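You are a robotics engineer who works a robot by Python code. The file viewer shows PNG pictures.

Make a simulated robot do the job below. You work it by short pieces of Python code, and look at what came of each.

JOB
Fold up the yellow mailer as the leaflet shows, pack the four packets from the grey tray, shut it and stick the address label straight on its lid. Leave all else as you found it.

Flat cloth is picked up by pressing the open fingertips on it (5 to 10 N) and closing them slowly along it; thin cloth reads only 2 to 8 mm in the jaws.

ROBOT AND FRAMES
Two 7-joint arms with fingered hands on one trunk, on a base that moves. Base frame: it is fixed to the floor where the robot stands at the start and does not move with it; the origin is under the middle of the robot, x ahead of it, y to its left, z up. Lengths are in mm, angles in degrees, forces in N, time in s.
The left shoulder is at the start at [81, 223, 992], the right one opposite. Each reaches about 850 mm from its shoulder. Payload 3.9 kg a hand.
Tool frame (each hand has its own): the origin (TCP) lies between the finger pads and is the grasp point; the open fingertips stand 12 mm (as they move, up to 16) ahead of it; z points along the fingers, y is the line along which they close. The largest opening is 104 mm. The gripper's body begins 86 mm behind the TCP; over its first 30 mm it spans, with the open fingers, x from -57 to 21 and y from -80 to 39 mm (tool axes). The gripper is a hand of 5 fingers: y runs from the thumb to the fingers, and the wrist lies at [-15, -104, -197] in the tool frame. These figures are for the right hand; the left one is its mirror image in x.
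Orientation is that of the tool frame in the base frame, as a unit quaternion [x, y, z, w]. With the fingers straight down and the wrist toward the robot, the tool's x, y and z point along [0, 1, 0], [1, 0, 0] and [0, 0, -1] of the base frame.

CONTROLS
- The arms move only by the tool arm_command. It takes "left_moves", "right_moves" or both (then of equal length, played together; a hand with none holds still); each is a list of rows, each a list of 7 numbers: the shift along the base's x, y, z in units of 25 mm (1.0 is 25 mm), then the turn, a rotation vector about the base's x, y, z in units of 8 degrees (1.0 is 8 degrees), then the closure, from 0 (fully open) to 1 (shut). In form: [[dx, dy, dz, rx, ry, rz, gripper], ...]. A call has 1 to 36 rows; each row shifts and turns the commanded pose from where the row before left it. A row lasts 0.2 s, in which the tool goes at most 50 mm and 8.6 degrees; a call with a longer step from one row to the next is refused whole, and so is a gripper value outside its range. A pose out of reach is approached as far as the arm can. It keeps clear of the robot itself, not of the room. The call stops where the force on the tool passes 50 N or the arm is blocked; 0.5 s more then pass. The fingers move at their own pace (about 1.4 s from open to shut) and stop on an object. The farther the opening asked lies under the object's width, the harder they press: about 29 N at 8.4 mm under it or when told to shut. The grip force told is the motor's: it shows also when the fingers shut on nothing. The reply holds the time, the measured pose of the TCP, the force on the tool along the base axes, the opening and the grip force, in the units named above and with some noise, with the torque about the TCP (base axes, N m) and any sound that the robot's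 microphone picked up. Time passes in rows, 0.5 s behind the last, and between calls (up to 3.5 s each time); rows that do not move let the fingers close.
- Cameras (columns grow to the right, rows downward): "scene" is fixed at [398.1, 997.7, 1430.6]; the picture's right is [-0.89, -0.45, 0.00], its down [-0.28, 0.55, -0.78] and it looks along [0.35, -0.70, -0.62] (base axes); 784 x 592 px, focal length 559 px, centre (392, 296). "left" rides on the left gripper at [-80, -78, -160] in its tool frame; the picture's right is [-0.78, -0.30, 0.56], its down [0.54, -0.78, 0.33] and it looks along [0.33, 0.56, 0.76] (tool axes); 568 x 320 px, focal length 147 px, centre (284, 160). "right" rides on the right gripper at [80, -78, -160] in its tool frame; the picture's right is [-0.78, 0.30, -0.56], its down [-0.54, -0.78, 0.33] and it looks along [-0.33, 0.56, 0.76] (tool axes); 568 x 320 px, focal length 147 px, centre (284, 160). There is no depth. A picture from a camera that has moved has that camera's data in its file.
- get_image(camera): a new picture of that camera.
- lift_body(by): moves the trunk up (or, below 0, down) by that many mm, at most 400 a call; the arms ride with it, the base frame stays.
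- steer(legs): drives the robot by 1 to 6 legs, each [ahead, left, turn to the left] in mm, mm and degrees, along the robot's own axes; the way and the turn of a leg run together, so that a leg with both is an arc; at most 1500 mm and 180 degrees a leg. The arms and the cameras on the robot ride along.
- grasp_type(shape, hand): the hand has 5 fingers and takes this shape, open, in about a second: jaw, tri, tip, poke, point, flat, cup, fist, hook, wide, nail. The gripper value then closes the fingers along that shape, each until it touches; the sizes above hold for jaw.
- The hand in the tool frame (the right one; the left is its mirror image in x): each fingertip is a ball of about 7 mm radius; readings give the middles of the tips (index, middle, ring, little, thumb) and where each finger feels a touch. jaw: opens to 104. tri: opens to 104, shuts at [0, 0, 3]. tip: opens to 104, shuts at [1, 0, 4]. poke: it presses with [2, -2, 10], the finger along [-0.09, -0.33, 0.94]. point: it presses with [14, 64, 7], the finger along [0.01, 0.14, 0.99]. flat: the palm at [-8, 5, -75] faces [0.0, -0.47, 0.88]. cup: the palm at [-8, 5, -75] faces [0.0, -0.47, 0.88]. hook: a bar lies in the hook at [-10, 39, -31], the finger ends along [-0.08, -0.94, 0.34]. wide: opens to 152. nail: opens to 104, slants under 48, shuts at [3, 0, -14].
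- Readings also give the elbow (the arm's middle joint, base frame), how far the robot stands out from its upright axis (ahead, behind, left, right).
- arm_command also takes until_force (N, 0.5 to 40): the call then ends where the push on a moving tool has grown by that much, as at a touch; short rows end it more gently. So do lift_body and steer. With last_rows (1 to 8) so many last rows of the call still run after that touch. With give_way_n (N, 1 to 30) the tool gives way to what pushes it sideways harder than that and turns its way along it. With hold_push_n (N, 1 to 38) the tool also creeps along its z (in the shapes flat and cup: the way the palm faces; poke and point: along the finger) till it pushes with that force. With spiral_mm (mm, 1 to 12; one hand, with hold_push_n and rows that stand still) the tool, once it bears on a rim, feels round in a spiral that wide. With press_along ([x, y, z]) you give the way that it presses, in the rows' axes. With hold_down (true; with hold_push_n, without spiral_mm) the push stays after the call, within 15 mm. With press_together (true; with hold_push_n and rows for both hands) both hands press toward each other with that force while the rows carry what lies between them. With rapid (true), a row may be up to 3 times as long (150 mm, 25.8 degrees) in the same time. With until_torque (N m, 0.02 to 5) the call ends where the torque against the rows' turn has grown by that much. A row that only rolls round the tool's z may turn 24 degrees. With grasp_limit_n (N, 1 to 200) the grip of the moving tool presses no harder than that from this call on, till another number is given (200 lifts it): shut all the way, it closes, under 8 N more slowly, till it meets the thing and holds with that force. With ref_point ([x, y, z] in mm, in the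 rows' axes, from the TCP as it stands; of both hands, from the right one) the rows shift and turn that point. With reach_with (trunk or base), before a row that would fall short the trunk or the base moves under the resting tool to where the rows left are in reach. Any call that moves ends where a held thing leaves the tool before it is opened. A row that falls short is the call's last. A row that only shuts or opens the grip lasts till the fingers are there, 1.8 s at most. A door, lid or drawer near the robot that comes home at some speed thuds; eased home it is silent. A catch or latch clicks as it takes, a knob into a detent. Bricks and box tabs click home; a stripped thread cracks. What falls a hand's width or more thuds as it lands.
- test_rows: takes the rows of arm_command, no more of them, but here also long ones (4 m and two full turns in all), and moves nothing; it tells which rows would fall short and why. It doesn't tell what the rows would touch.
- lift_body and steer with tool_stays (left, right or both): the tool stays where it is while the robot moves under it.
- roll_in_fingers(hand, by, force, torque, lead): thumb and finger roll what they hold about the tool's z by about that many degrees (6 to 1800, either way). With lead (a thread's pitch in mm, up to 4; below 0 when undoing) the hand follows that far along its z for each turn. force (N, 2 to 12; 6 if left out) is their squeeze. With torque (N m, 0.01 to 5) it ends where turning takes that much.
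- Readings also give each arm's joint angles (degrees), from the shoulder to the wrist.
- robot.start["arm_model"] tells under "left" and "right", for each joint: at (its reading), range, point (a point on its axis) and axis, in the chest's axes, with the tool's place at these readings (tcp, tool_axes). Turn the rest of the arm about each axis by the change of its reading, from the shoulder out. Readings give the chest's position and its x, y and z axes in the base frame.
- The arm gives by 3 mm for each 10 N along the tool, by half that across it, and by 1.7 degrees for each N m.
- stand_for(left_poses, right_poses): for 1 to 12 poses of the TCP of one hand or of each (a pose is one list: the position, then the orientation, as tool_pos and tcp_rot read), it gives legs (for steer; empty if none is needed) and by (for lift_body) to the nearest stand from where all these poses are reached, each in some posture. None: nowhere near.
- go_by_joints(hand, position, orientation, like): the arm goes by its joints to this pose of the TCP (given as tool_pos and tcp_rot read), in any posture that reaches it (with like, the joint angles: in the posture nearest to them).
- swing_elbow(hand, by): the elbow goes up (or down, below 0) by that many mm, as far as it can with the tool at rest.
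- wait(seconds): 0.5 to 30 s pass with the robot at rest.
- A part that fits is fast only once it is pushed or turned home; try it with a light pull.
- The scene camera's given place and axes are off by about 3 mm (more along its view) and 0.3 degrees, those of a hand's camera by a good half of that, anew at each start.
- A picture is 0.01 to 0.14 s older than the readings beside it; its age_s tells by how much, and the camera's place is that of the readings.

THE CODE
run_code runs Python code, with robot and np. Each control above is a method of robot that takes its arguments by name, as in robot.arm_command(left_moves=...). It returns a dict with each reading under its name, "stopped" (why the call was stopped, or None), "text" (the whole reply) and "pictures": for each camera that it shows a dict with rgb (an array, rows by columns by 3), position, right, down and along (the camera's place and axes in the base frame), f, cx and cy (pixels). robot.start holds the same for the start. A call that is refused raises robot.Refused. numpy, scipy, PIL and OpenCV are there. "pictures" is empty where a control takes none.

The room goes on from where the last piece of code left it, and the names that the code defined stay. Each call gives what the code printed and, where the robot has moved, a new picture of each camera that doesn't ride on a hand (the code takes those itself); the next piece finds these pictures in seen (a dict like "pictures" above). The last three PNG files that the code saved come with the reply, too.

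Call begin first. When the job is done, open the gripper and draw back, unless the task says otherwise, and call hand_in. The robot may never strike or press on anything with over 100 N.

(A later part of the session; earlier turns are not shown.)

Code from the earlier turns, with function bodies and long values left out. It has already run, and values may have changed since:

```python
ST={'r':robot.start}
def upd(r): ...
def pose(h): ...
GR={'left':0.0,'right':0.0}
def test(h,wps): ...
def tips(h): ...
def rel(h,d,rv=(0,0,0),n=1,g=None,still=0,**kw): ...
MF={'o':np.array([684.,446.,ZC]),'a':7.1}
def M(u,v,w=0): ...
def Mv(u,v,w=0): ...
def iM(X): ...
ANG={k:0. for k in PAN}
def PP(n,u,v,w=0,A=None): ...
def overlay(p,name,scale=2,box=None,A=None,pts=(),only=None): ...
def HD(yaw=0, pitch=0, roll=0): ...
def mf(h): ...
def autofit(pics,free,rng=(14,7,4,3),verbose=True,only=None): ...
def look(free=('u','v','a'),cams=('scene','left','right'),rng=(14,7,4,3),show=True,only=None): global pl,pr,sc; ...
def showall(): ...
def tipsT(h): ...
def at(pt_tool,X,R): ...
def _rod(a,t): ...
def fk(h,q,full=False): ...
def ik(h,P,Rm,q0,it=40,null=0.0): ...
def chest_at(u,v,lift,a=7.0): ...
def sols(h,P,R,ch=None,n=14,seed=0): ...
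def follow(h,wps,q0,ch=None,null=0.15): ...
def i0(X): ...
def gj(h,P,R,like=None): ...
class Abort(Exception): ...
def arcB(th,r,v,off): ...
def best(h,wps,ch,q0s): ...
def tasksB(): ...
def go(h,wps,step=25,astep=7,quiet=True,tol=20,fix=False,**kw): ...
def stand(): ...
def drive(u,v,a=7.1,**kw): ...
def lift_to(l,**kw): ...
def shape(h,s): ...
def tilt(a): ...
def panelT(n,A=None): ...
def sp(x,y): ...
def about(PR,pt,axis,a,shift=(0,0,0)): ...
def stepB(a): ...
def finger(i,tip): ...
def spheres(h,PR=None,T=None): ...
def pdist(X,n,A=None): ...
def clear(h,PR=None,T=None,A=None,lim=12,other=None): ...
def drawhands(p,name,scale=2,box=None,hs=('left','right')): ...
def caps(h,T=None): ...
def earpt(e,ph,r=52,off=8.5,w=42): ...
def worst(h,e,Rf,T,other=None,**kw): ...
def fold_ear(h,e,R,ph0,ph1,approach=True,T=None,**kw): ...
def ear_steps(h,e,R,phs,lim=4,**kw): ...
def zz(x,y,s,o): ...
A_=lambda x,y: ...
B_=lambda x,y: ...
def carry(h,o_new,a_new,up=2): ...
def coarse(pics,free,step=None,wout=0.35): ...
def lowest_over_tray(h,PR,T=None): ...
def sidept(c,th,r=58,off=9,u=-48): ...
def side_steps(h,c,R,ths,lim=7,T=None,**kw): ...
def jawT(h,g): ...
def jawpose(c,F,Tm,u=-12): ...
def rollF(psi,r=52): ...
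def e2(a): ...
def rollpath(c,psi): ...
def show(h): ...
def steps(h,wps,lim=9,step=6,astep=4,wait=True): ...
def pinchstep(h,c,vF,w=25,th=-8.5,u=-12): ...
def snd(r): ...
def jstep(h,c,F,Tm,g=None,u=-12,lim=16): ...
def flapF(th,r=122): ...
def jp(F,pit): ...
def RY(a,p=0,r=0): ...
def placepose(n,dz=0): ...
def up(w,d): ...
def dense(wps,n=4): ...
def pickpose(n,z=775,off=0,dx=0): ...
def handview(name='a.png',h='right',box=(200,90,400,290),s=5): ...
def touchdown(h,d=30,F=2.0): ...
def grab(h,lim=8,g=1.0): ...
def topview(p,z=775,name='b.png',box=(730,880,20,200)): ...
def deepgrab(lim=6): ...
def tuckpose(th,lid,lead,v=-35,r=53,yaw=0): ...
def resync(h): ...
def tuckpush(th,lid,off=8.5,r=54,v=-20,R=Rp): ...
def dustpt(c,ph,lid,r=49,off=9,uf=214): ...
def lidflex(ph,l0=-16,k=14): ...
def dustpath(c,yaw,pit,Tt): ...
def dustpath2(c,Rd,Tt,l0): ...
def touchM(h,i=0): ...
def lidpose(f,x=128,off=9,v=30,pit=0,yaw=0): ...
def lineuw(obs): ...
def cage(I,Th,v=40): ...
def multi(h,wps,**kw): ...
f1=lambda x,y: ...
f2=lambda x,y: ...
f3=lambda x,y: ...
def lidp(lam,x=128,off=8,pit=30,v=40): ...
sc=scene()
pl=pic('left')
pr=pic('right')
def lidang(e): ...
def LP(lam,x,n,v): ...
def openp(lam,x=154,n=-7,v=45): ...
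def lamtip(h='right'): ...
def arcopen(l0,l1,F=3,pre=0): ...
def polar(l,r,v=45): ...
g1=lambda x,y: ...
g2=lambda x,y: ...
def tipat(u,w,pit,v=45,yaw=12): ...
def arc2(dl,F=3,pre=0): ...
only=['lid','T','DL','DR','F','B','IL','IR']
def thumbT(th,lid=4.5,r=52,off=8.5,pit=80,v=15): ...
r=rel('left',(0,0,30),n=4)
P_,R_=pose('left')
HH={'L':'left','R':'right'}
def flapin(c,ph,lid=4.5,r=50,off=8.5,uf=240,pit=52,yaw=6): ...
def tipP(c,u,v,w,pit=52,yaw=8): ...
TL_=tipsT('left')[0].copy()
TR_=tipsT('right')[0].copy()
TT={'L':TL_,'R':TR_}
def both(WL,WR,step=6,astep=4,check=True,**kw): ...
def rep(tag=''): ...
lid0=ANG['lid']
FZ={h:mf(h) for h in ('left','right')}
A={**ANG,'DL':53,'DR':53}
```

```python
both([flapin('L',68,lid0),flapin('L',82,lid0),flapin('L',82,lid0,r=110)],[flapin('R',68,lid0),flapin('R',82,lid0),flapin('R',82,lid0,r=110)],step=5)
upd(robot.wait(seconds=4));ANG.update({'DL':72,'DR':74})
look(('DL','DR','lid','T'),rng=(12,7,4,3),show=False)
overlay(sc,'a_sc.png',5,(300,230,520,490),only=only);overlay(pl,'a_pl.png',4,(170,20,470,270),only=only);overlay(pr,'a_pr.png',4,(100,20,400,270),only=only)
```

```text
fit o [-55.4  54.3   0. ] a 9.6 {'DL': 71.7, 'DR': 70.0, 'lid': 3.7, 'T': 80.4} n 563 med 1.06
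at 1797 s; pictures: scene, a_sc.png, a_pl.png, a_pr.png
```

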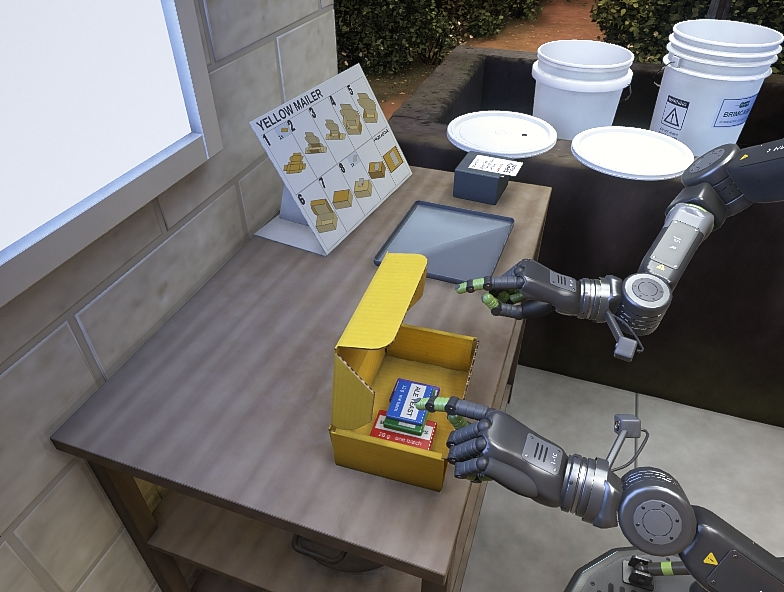

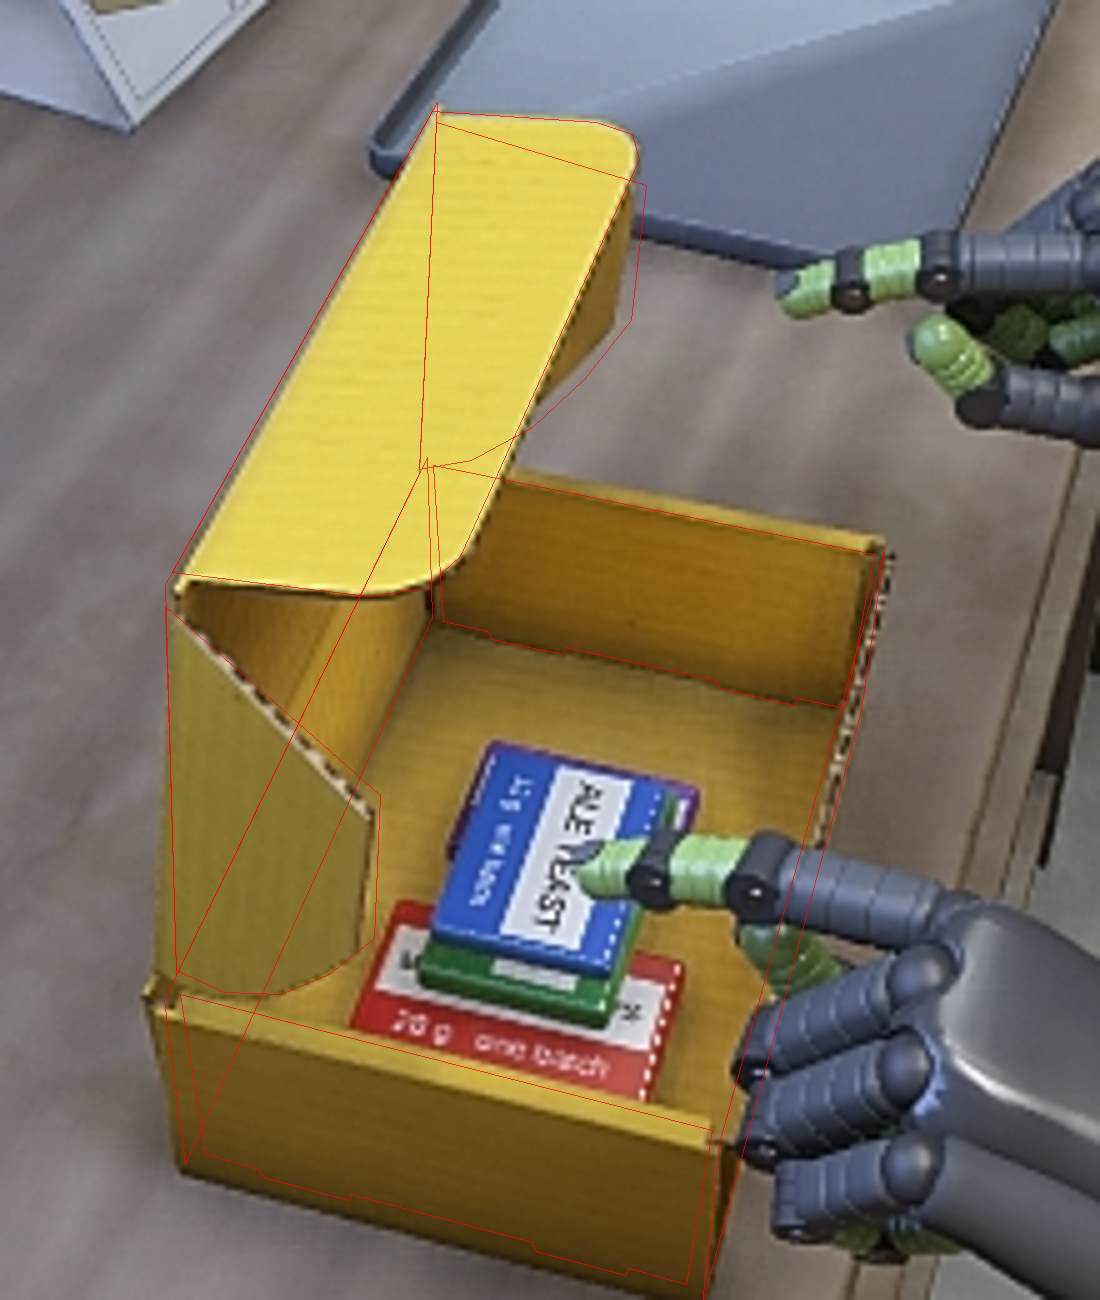

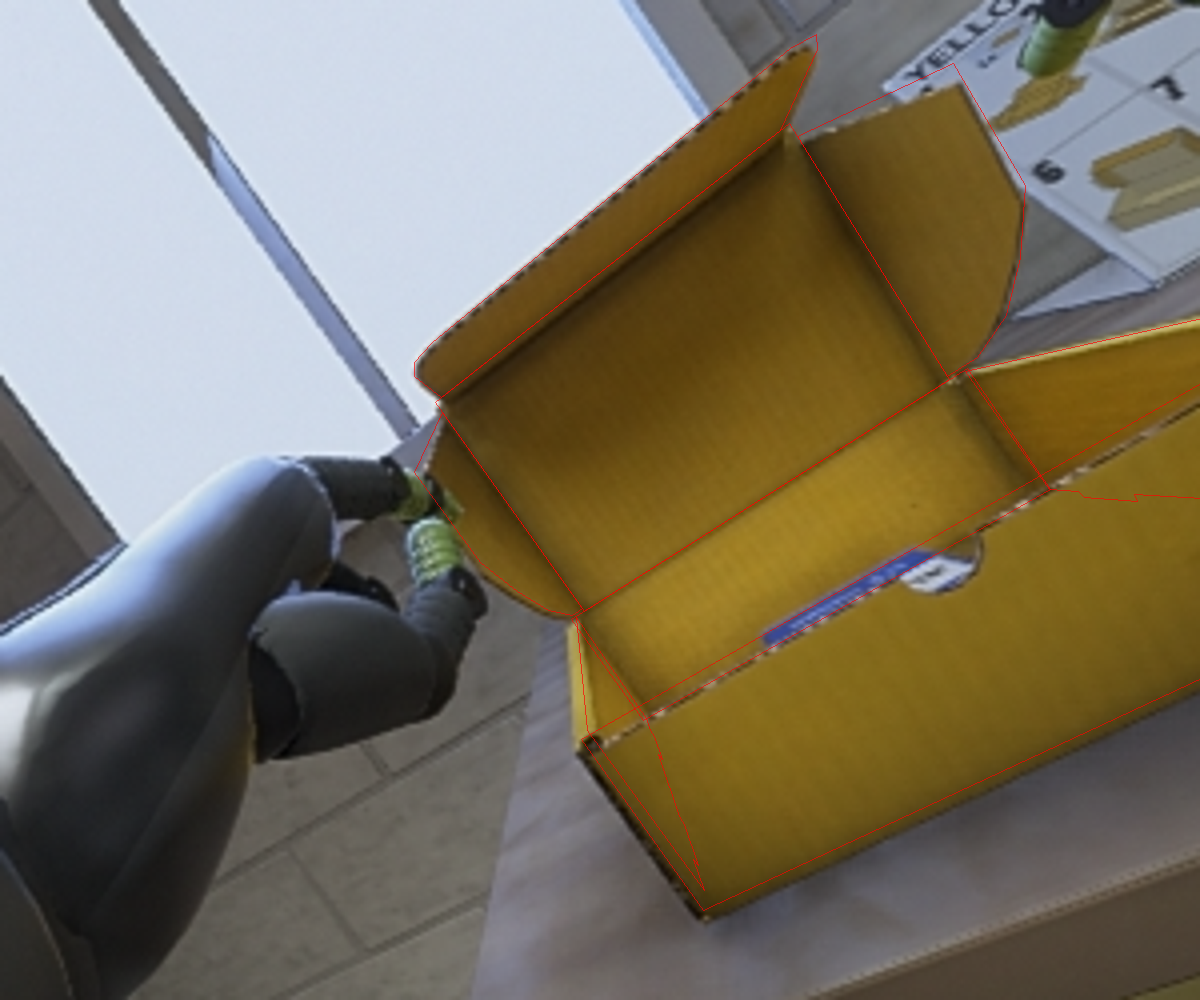

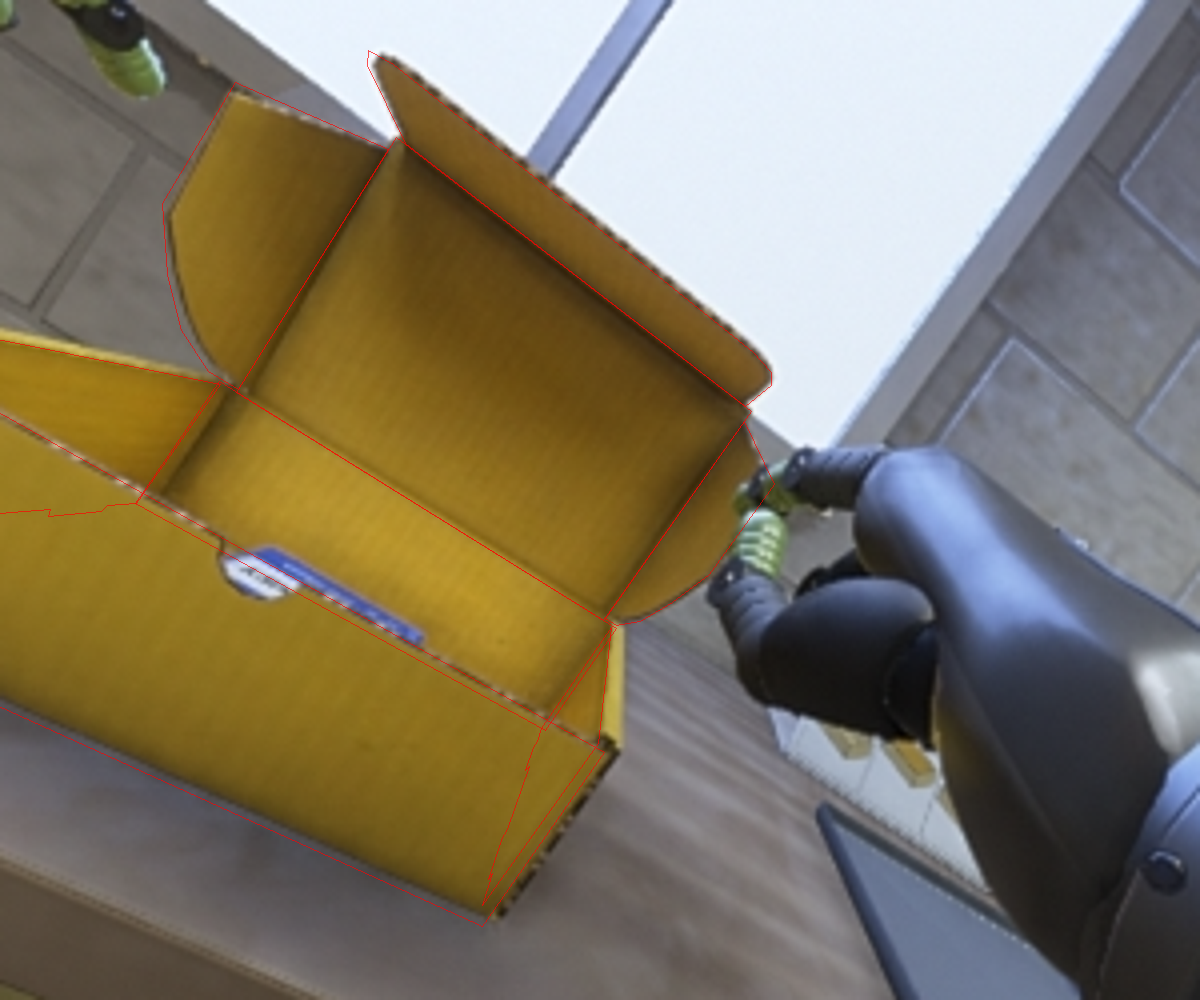

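```python
def flapout(c,ph,lid,r=36,off=9.5,uf=248,pit=36,yaw=22):
    s=1 if c=='L' else -1
    return at(TT[c],PP('D'+c,uf,s*(105.5+r),-off,{**ANG,'D'+c:ph,'lid':lid}),HD(-s*yaw,pit))
lid0=4
for c in 'LR':
    W=[tipP(c,-35,150,170,45,15),flapout(c,68,lid0,off=20)]+[flapout(c,87,l) for l in (lid0,20,35,48)]
    print(c,[iM(w[0]+w[1].apply(TT[c])).round().tolist() for w in W],test(HH[c],W)[:60])
    for p,l,w in zip((71,71,87,87,87,87),(4,4,4,20,35,48),W): print(p,l,clear(HH[c],w,tipsT(HH[c]),{'D'+c:p,'lid':l},lim=10))
both(*[[tipP(c,-35,150,170,45,15),flapout(c,68,lid0,off=20)] for c in 'LR'],step=12)
upd(robot.wait(seconds=2));FZ={h:mf(h) for h in ('left','right')};rep()
for a in (72,80,87):
    both([flapout('L',a,lid0)],[flapout('R',a,lid0)],step=2);upd(robot.wait(seconds=2));rep(a)
ANG.update({'DL':87,'DR':87})
look(('DL','DR','lid','T'),rng=(10,7,4,3),show=False)
overlay(sc,'a_sc.png',5,(300,230,520,490),only=only);overlay(pl,'a_pl.png',4,(170,20,470,270),only=only);overlay(pr,'a_pr.png',4,(100,20,400,270),only=only)
```

```text
L [[-35.0, 150.0, 170.0], [44.0, 138.0, 172.0], [35.0, 117.0, 172.0], [9.0, 117.0, 157.0], [-11.0, 117.0, 137.0], [-24.0, 117.0, 116.0]] every row is in reach
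left fingertips at the last pose, as n
71 4 {}
71 4 {}
87 4 {'DL:t0': 0, 'DL:f0': 6}
87 20 {'DL:t0': 0, 'DL:f0': 6}
87 35 {'DL:t0': 0, 'DL:f0': 6}
87 48 {'DL:t0': 0, 'DL:f0': 6}
R [[-35.0, -150.0, 170.0], [44.0, -138.0, 172.0], [35.0, -117.0, 172.0], [9.0, -117.0, 157.0], [-11.0, -117.0, 137.0], [-24.0, -117.0, 116.0]] every row is in reach
right fingertips at the last pose, as 
71 4 {}
71 4 {}
87 4 {'DR:t0': -2, 'DR:f0': 4}
87 20 {'DR:t0': -2, 'DR:f0': 5}
87 35 {'DR:t0': -2, 'DR:f0': 5}
87 48 {'DR:t0': -2, 'DR:f0': 5}
 ([46.9, 136.3, 172.7], [0.0, 0.0, 0.0], []) ([47.3, -135.0, 175.1], [0.0, 0.0, 0.0], [])
72 ([39.1, 125.3, 174.3], [0.1, 0.3, -0.1], []) ([41.5, -121.9, 174.6], [-0.1, -0.1, -0.0], [])
80 ([36.4, 123.0, 172.5], [0.1, 0.1, -0.1], []) ([37.8, -121.6, 175.4], [0.1, -0.4, -0.1], [])
87 ([35.8, 114.9, 172.0], [0.0, 1.1, 0.0], [0]) ([36.6, -113.7, 174.6], [0.1, -1.2, -0.1], [0])
fit o [-55.4  54.3   0. ] a 9.6 {'DL': 82.3, 'DR': 90.3, 'lid': 5.8, 'T': 76.8} n 580 med 1.31
at 1813 s; pictures: scene, a_sc.png, a_pl.png, a_pr.png
```

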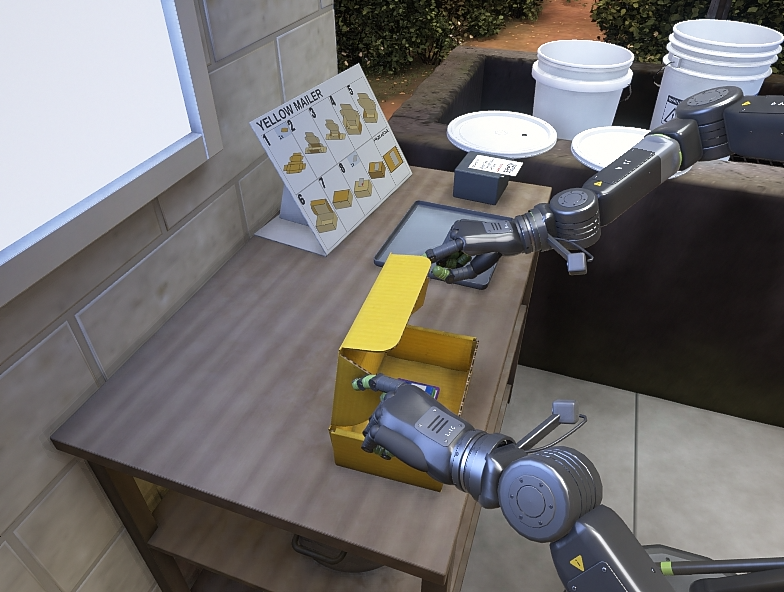

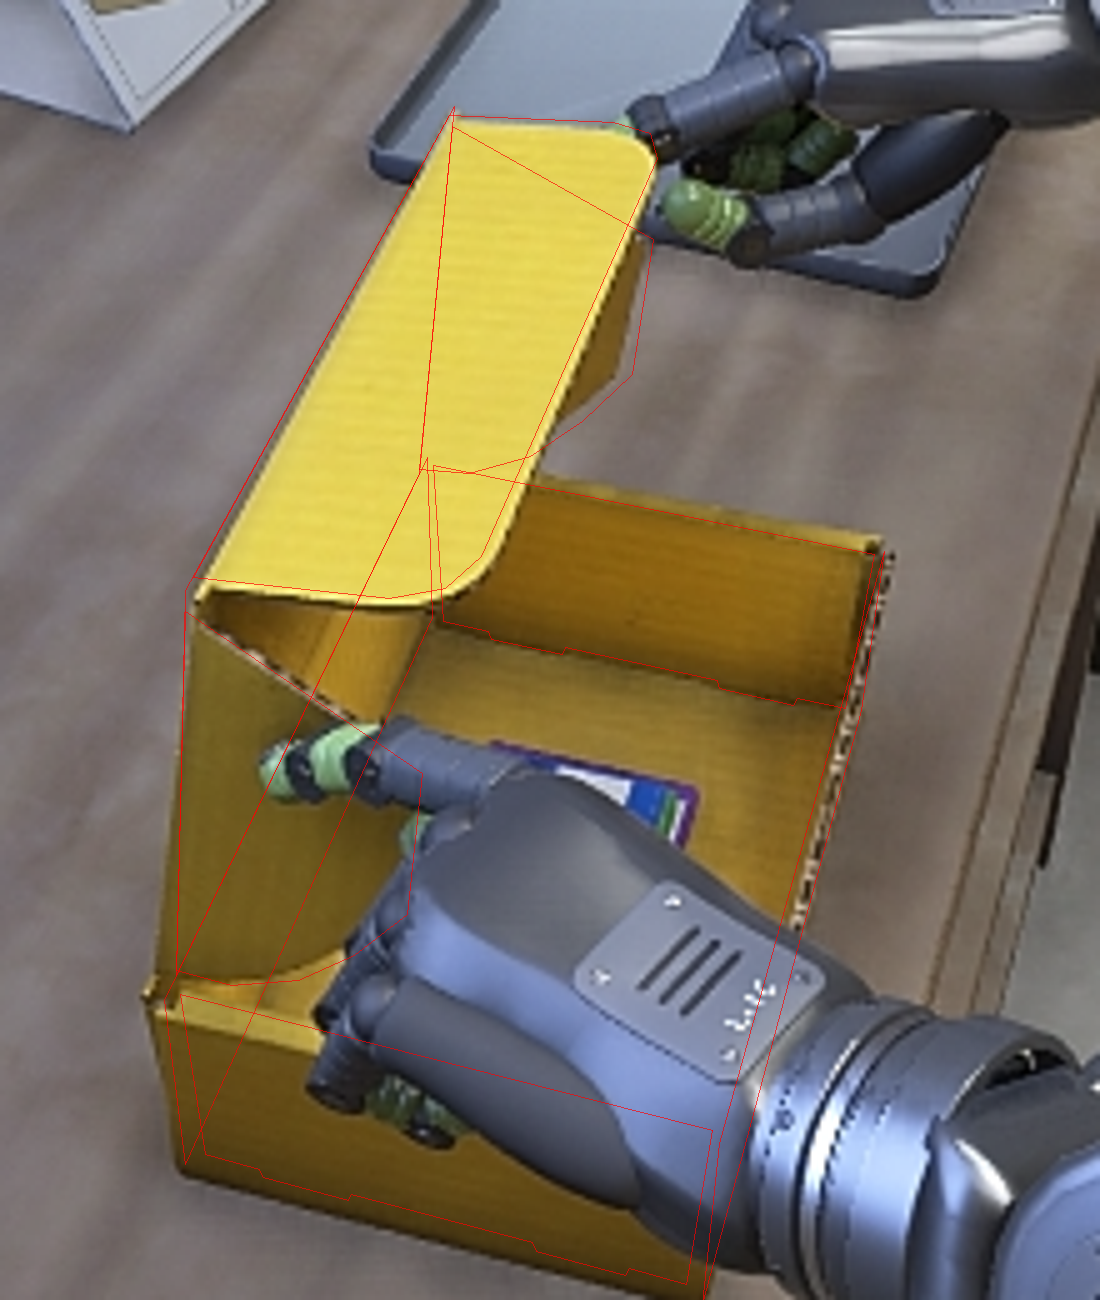

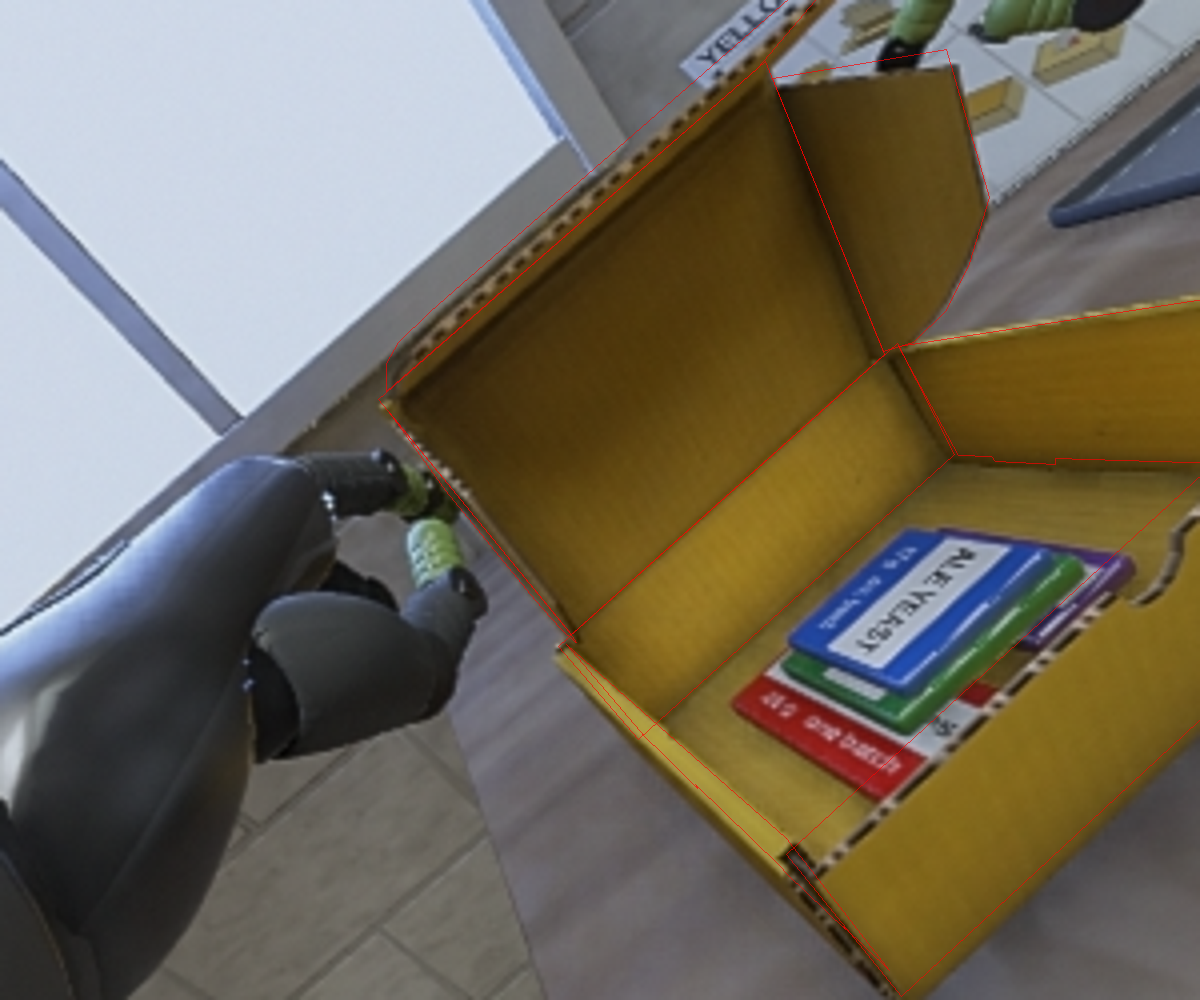

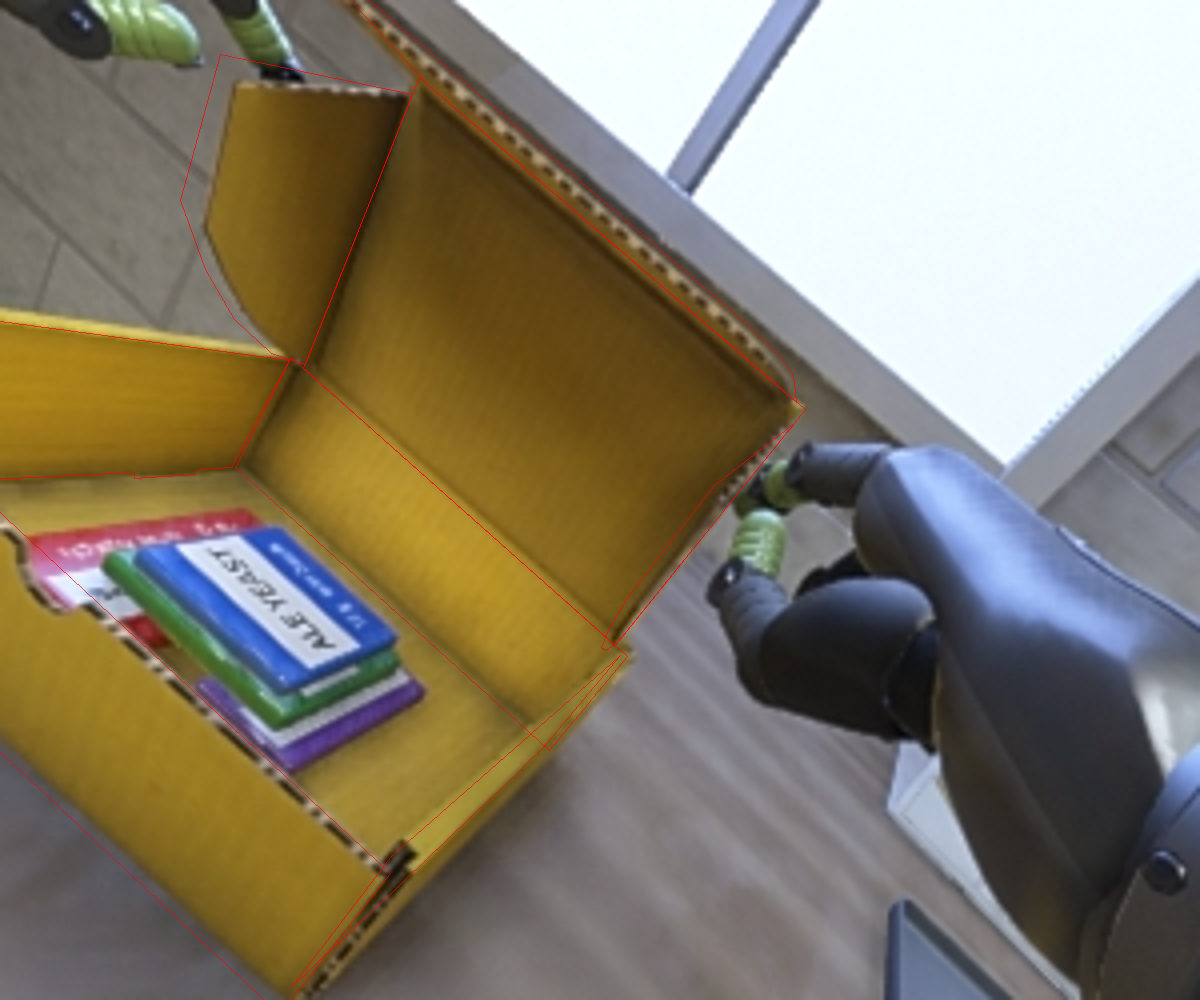

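```python
ANG.update({'DL':87,'DR':87,'T':80})
prev=4
for l in (14,24,34):
    ls=np.linspace(prev,l,4)[1:];prev=l
    both([flapout('L',86.5,x) for x in ls],[flapout('R',86,x) for x in ls],step=3);upd(robot.wait(seconds=1.5));rep(l)
ANG['lid']=30
look(('lid',),rng=(20,10,4,3),show=False)
overlay(sc,'a_sc.png',5,(300,230,520,490),only=only);overlay(pl,'a_pl.png',4,(170,20,470,270),only=only);overlay(pr,'a_pr.png',4,(100,20,400,270),only=only)
```

```text
14 ([17.4, 117.9, 164.2], [-0.1, 0.5, 0.0], []) ([17.3, -116.4, 168.3], [0.2, -0.8, -0.0], [0])
24 ([3.7, 118.4, 151.6], [0.0, 0.4, -0.1], []) ([5.3, -115.4, 153.5], [-0.0, -0.7, 0.0], [0])
34 ([-10.1, 115.6, 137.3], [0.1, 0.3, -0.0], []) ([-8.8, -115.8, 142.5], [0.1, -0.6, 0.1], [0])
fit o [-55.4  54.3   0. ] a 9.6 {'lid': 17.2} n 698 med 1.46
at 1825 s; pictures: scene, a_sc.png, a_pl.png, a_pr.png
```

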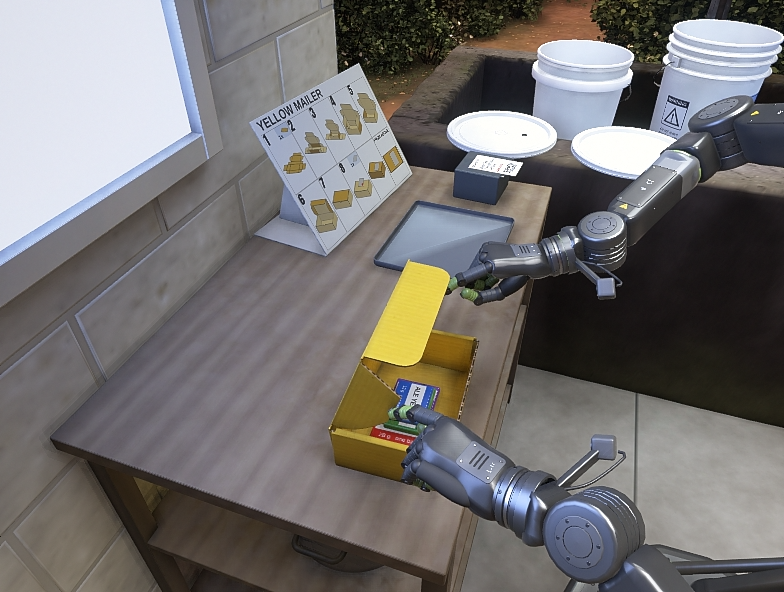

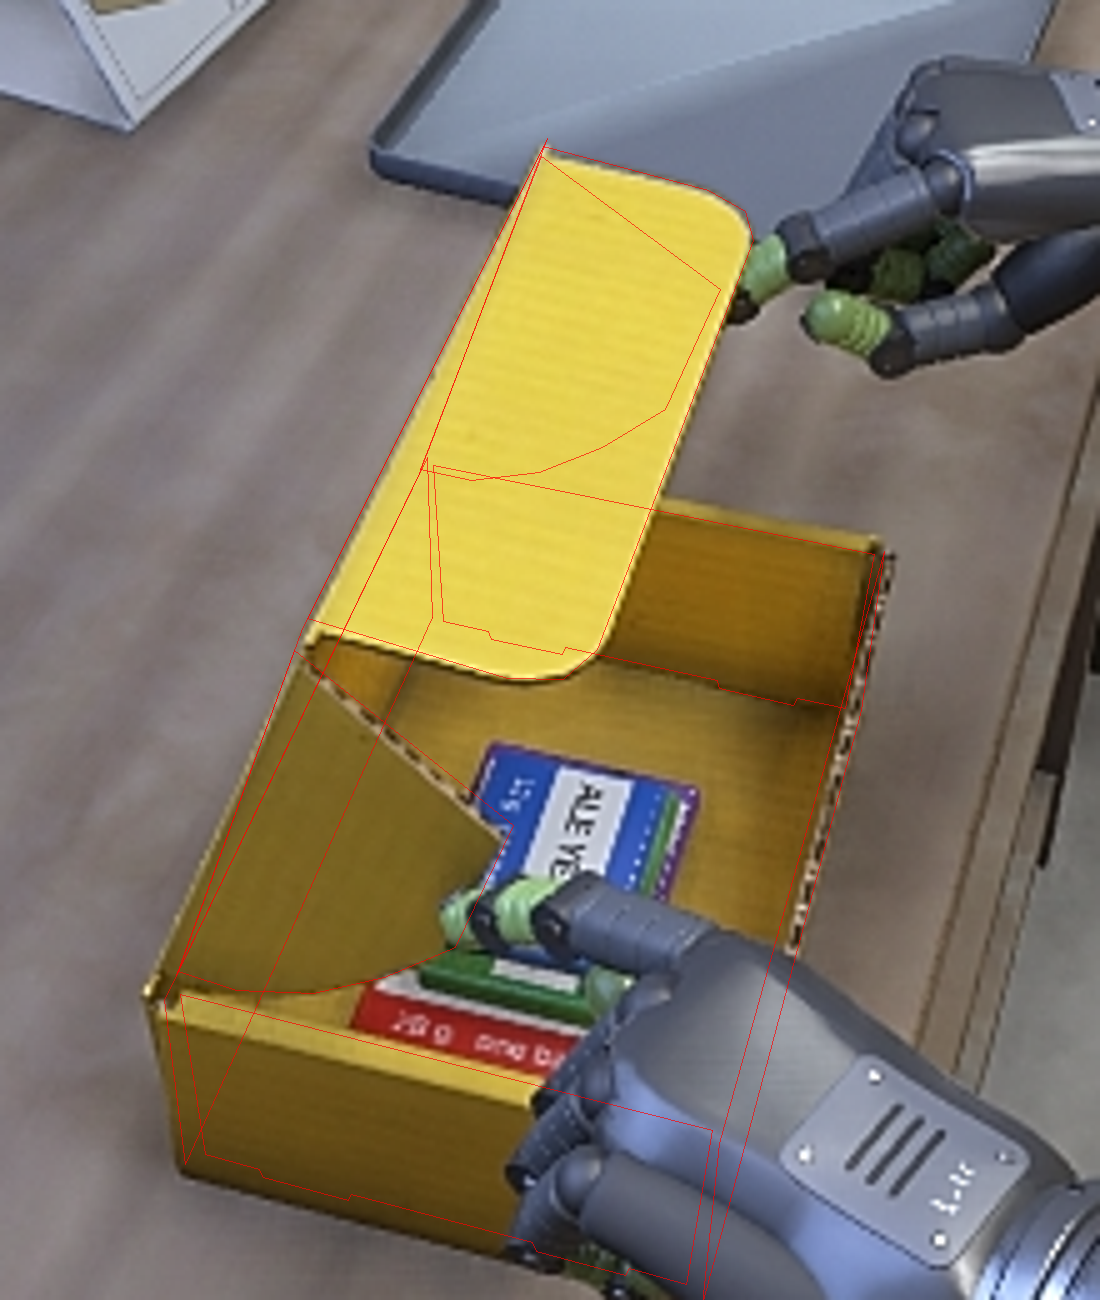

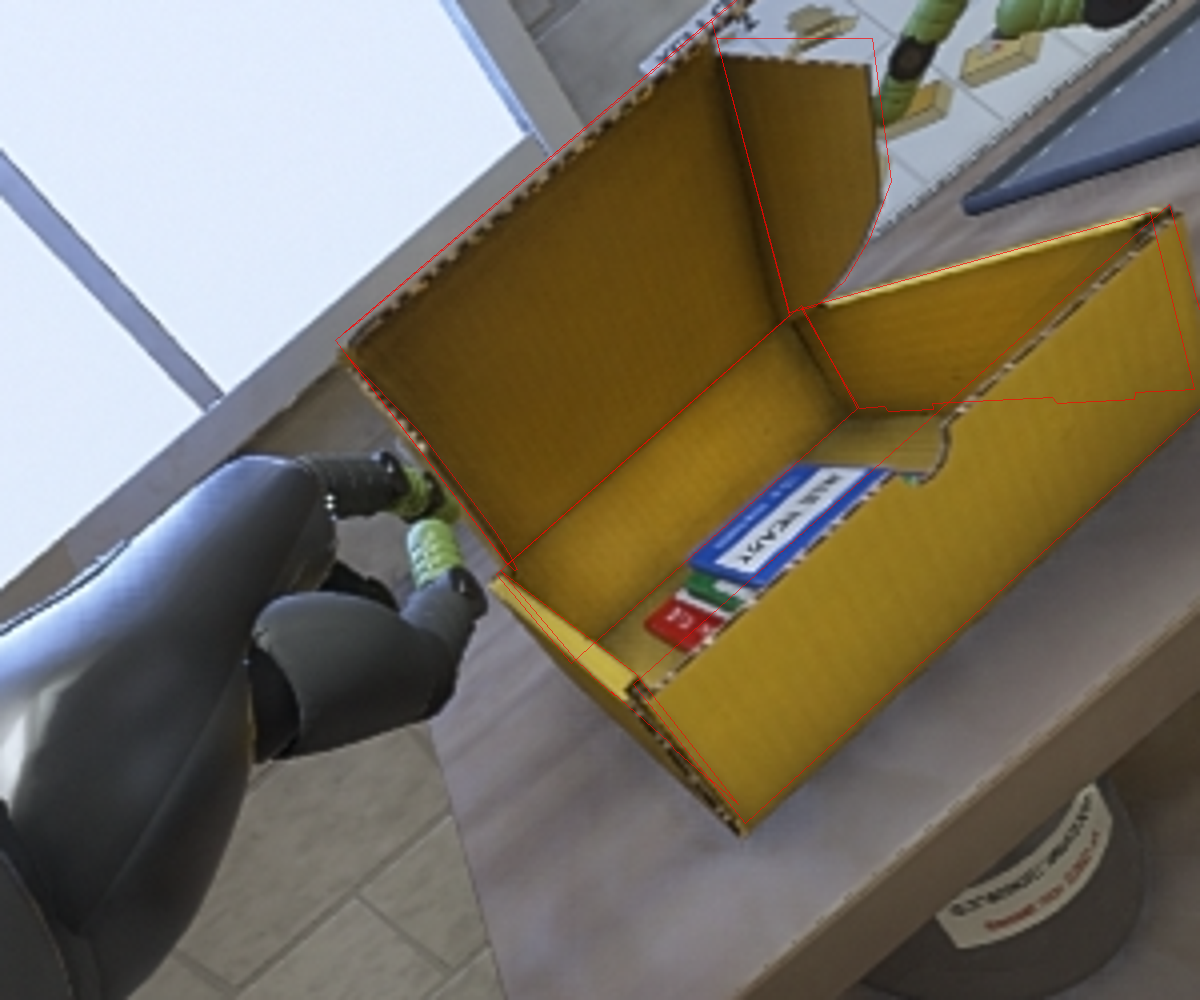

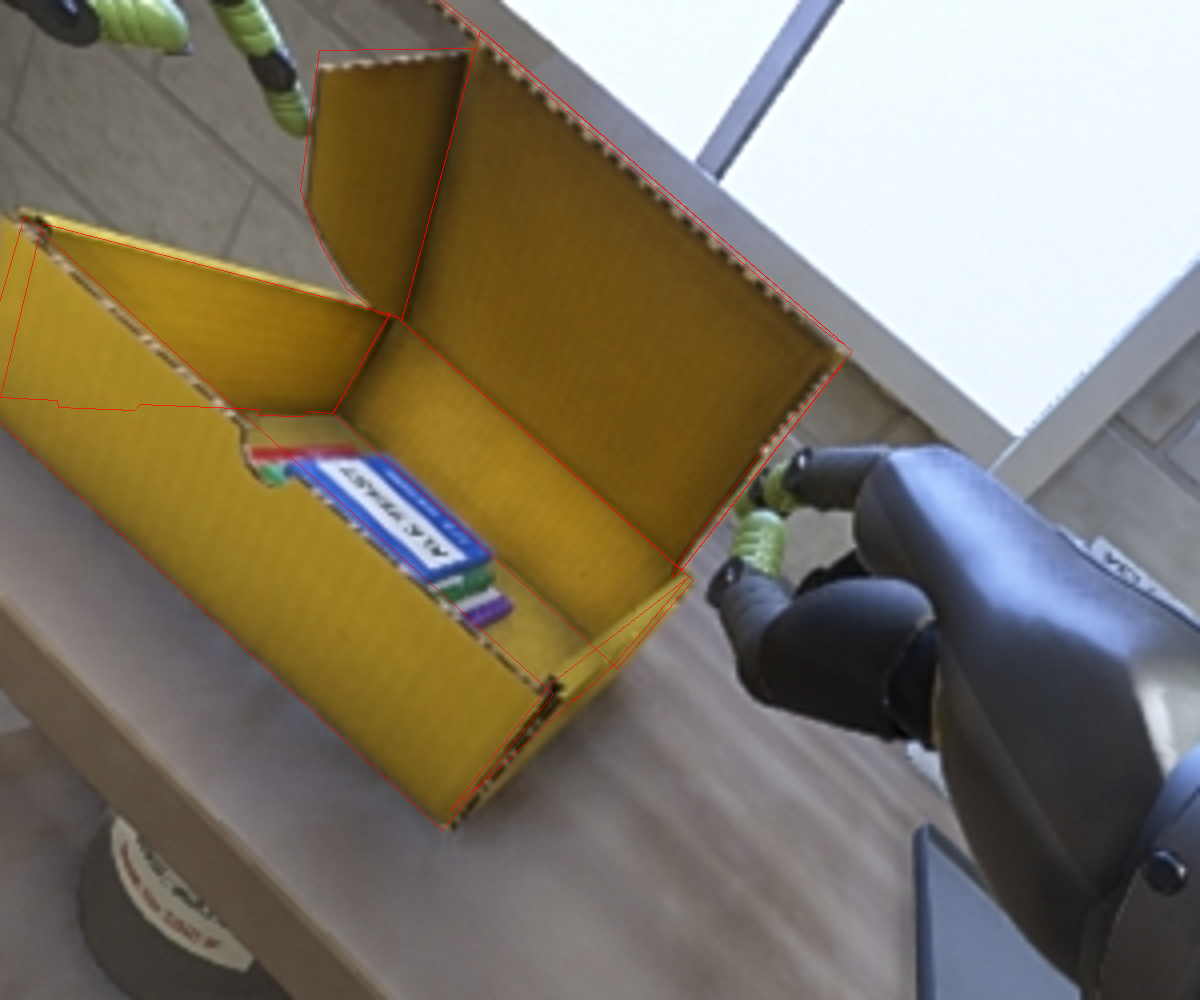

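```python
def edgehold(c,lid,dv=0,x=102,d=-10,pit=68,yaw=15,v0=111.3):
    s=1 if c=='L' else -1
    return at(TT[c],PP('lid',146+x,s*(v0+dv)+0.6,d,{**ANG,'lid':lid}),HD(-s*yaw,pit))
W={}
for c in 'LR':
    s=1 if c=='L' else -1;P_,R_=pose(HH[c]);W[c]=[(P_+Mv(0,s*22,0),R_),edgehold(c,18,dv=32)]
both(W['L'],W['R'],step=8);upd(robot.wait(seconds=2))
ANG.update({'DL':73,'DR':73,'lid':6})
look(('lid','DL','DR'),rng=(12,7,4,3),show=False)
TL_=tipsT('left')[0].copy();TR_=tipsT('right')[0].copy();TT={'L':TL_,'R':TR_};print(tipsT('left')[[0,4]],tipsT('right')[[0,4]])
for c in 'LR':
    W=[edgehold(c,l) for l in (5,20,35,48)]
    print(c,test(HH[c],W)[:30])
    for l,w in zip((5,20,35,48),W): print(l,iM(w[0]+w[1].apply(tipsT(HH[c])[[0,4]])).round().tolist(),clear(HH[c],w,tipsT(HH[c]),{'D'+c:87,'lid':l},lim=10))
overlay(sc,'a_sc.png',5,(300,230,520,490),only=only)
```

```text
fit o [-55.4  54.3   0. ] a 9.6 {'lid': 13.3, 'DL': 78.7, 'DR': 78.7} n 343 med 1.31
[[-14.4  62.1   0.6]
 [-18.3  30.9 -27.4]] [[ 14.8  63.7  -0.1]
 [ 17.2  30.5 -27.1]]
L every row is in reach
left fin
5 [[78.0, 112.0, 174.0], [41.0, 118.0, 156.0]] {'DL:thumb': -5, 'DL:t4': -3, 'DL:t0': 0, 'lid:t0': 1, 'DL:f0': 3, 'DL:thenar': 5, 'lid:f0': 8}
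20 [[52.0, 112.0, 172.0], [14.0, 118.0, 153.0]] {'DL:thumb': -5, 'DL:t4': -3, 'lid:t0': 1, 'DL:t0': 1, 'DL:f0': 3, 'lid:f0': 7, 'DL:thenar': 8}
35 [[27.0, 112.0, 162.0], [-11.0, 118.0, 144.0]] {'DL:thumb': -5, 'DL:t4': -3, 'lid:t0': 1, 'DL:t0': 1, 'DL:f0': 3, 'lid:f0': 5, 'DL:thenar': 10}
48 [[7.0, 112.0, 149.0], [-30.0, 118.0, 130.0]] {'DL:thumb': -5, 'DL:t4': -3, 'lid:t0': 2, 'DL:t0': 2, 'DL:f0': 3, 'lid:f0': 4, 'DL:thenar': 9}
R every row is in reach
right fi
5 [[78.0, -111.0, 174.0], [41.0, -118.0, 154.0]] {'DR:thumb': -4, 'DR:t4': -2, 'DR:t0': -1, 'lid:t0': 0, 'DR:f0': 2, 'DR:thenar': 5, 'lid:f0': 7}
20 [[52.0, -111.0, 172.0], [15.0, -118.0, 151.0]] {'DR:thumb': -5, 'DR:t4': -3, 'lid:t0': 0, 'DR:t0': 0, 'DR:f0': 2, 'lid:f0': 6, 'DR:thenar': 8}
35 [[27.0, -111.0, 162.0], [-10.0, -118.0, 141.0]] {'DR:thumb': -5, 'DR:t4': -3, 'lid:t0': 0, 'DR:t0': 0, 'DR:f0': 2, 'lid:f0': 4}
48 [[7.0, -111.0, 149.0], [-29.0, -118.0, 128.0]] {'DR:thumb': -5, 'DR:t4': -3, 'lid:t0': 1, 'DR:t0': 1, 'DR:f0': 2, 'lid:f0': 3, 'PR:thenar': 8, 'SR:thenar': 9, 'DR:thenar': 9}
at 1831 s; pictures: scene, a_sc.png
```

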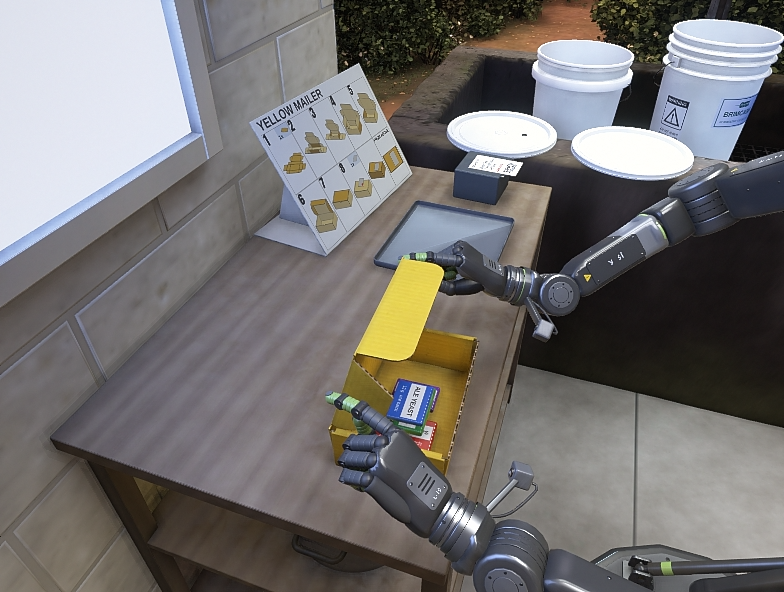

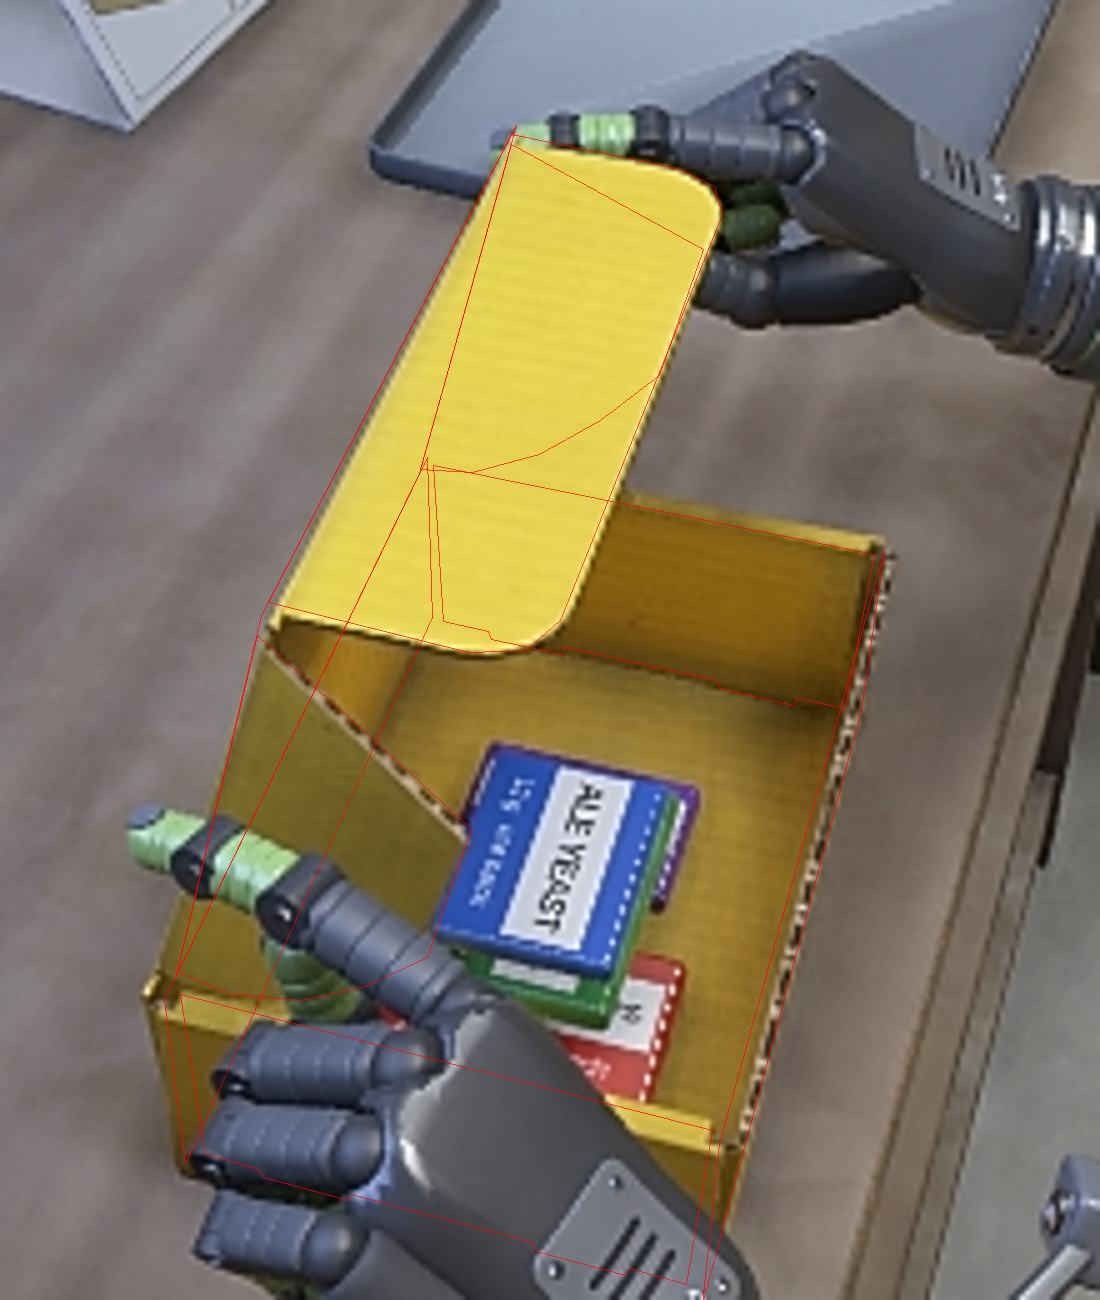

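```python
FZ={h:mf(h) for h in ('left','right')}
def eh(c,l,dv=0): return edgehold(c,l,dv=dv,yaw=20,v0=110.8,pit=np.interp(l,[13,48],[68,58]))
for dv in (12,6,2.5):
    both([eh('L',14,dv)],[eh('R',14,dv)],step=3);upd(robot.wait(seconds=1.5));rep(dv)
look(('lid','DL','DR'),rng=(10,7,4,3),show=False)
overlay(sc,'a_sc.png',5,(300,230,520,490),only=only);overlay(pl,'a_pl.png',4,(200,20,500,270),only=only);overlay(pr,'a_pr.png',4,(70,20,370,270),only=only)
```

```text
12 ([61.7, 124.0, 173.5], [-0.0, -0.0, -0.2], []) ([62.7, -123.6, 173.4], [-0.2, 0.1, 0.1], [])
6 ([60.7, 119.1, 174.0], [-0.2, 0.2, -0.1], []) ([62.7, -116.0, 174.3], [-0.2, 0.2, 0.3], [])
2.5 ([63.8, 112.8, 172.0], [-0.2, 0.2, -0.1], []) ([62.2, -112.8, 171.3], [-0.1, 0.2, 0.2], [])
fit o [-55.4  54.3   0. ] a 9.6 {'lid': 13.3, 'DL': 75.9, 'DR': 76.3} n 393 med 1.63
at 1839 s; pictures: scene, a_sc.png, a_pl.png, a_pr.png
```

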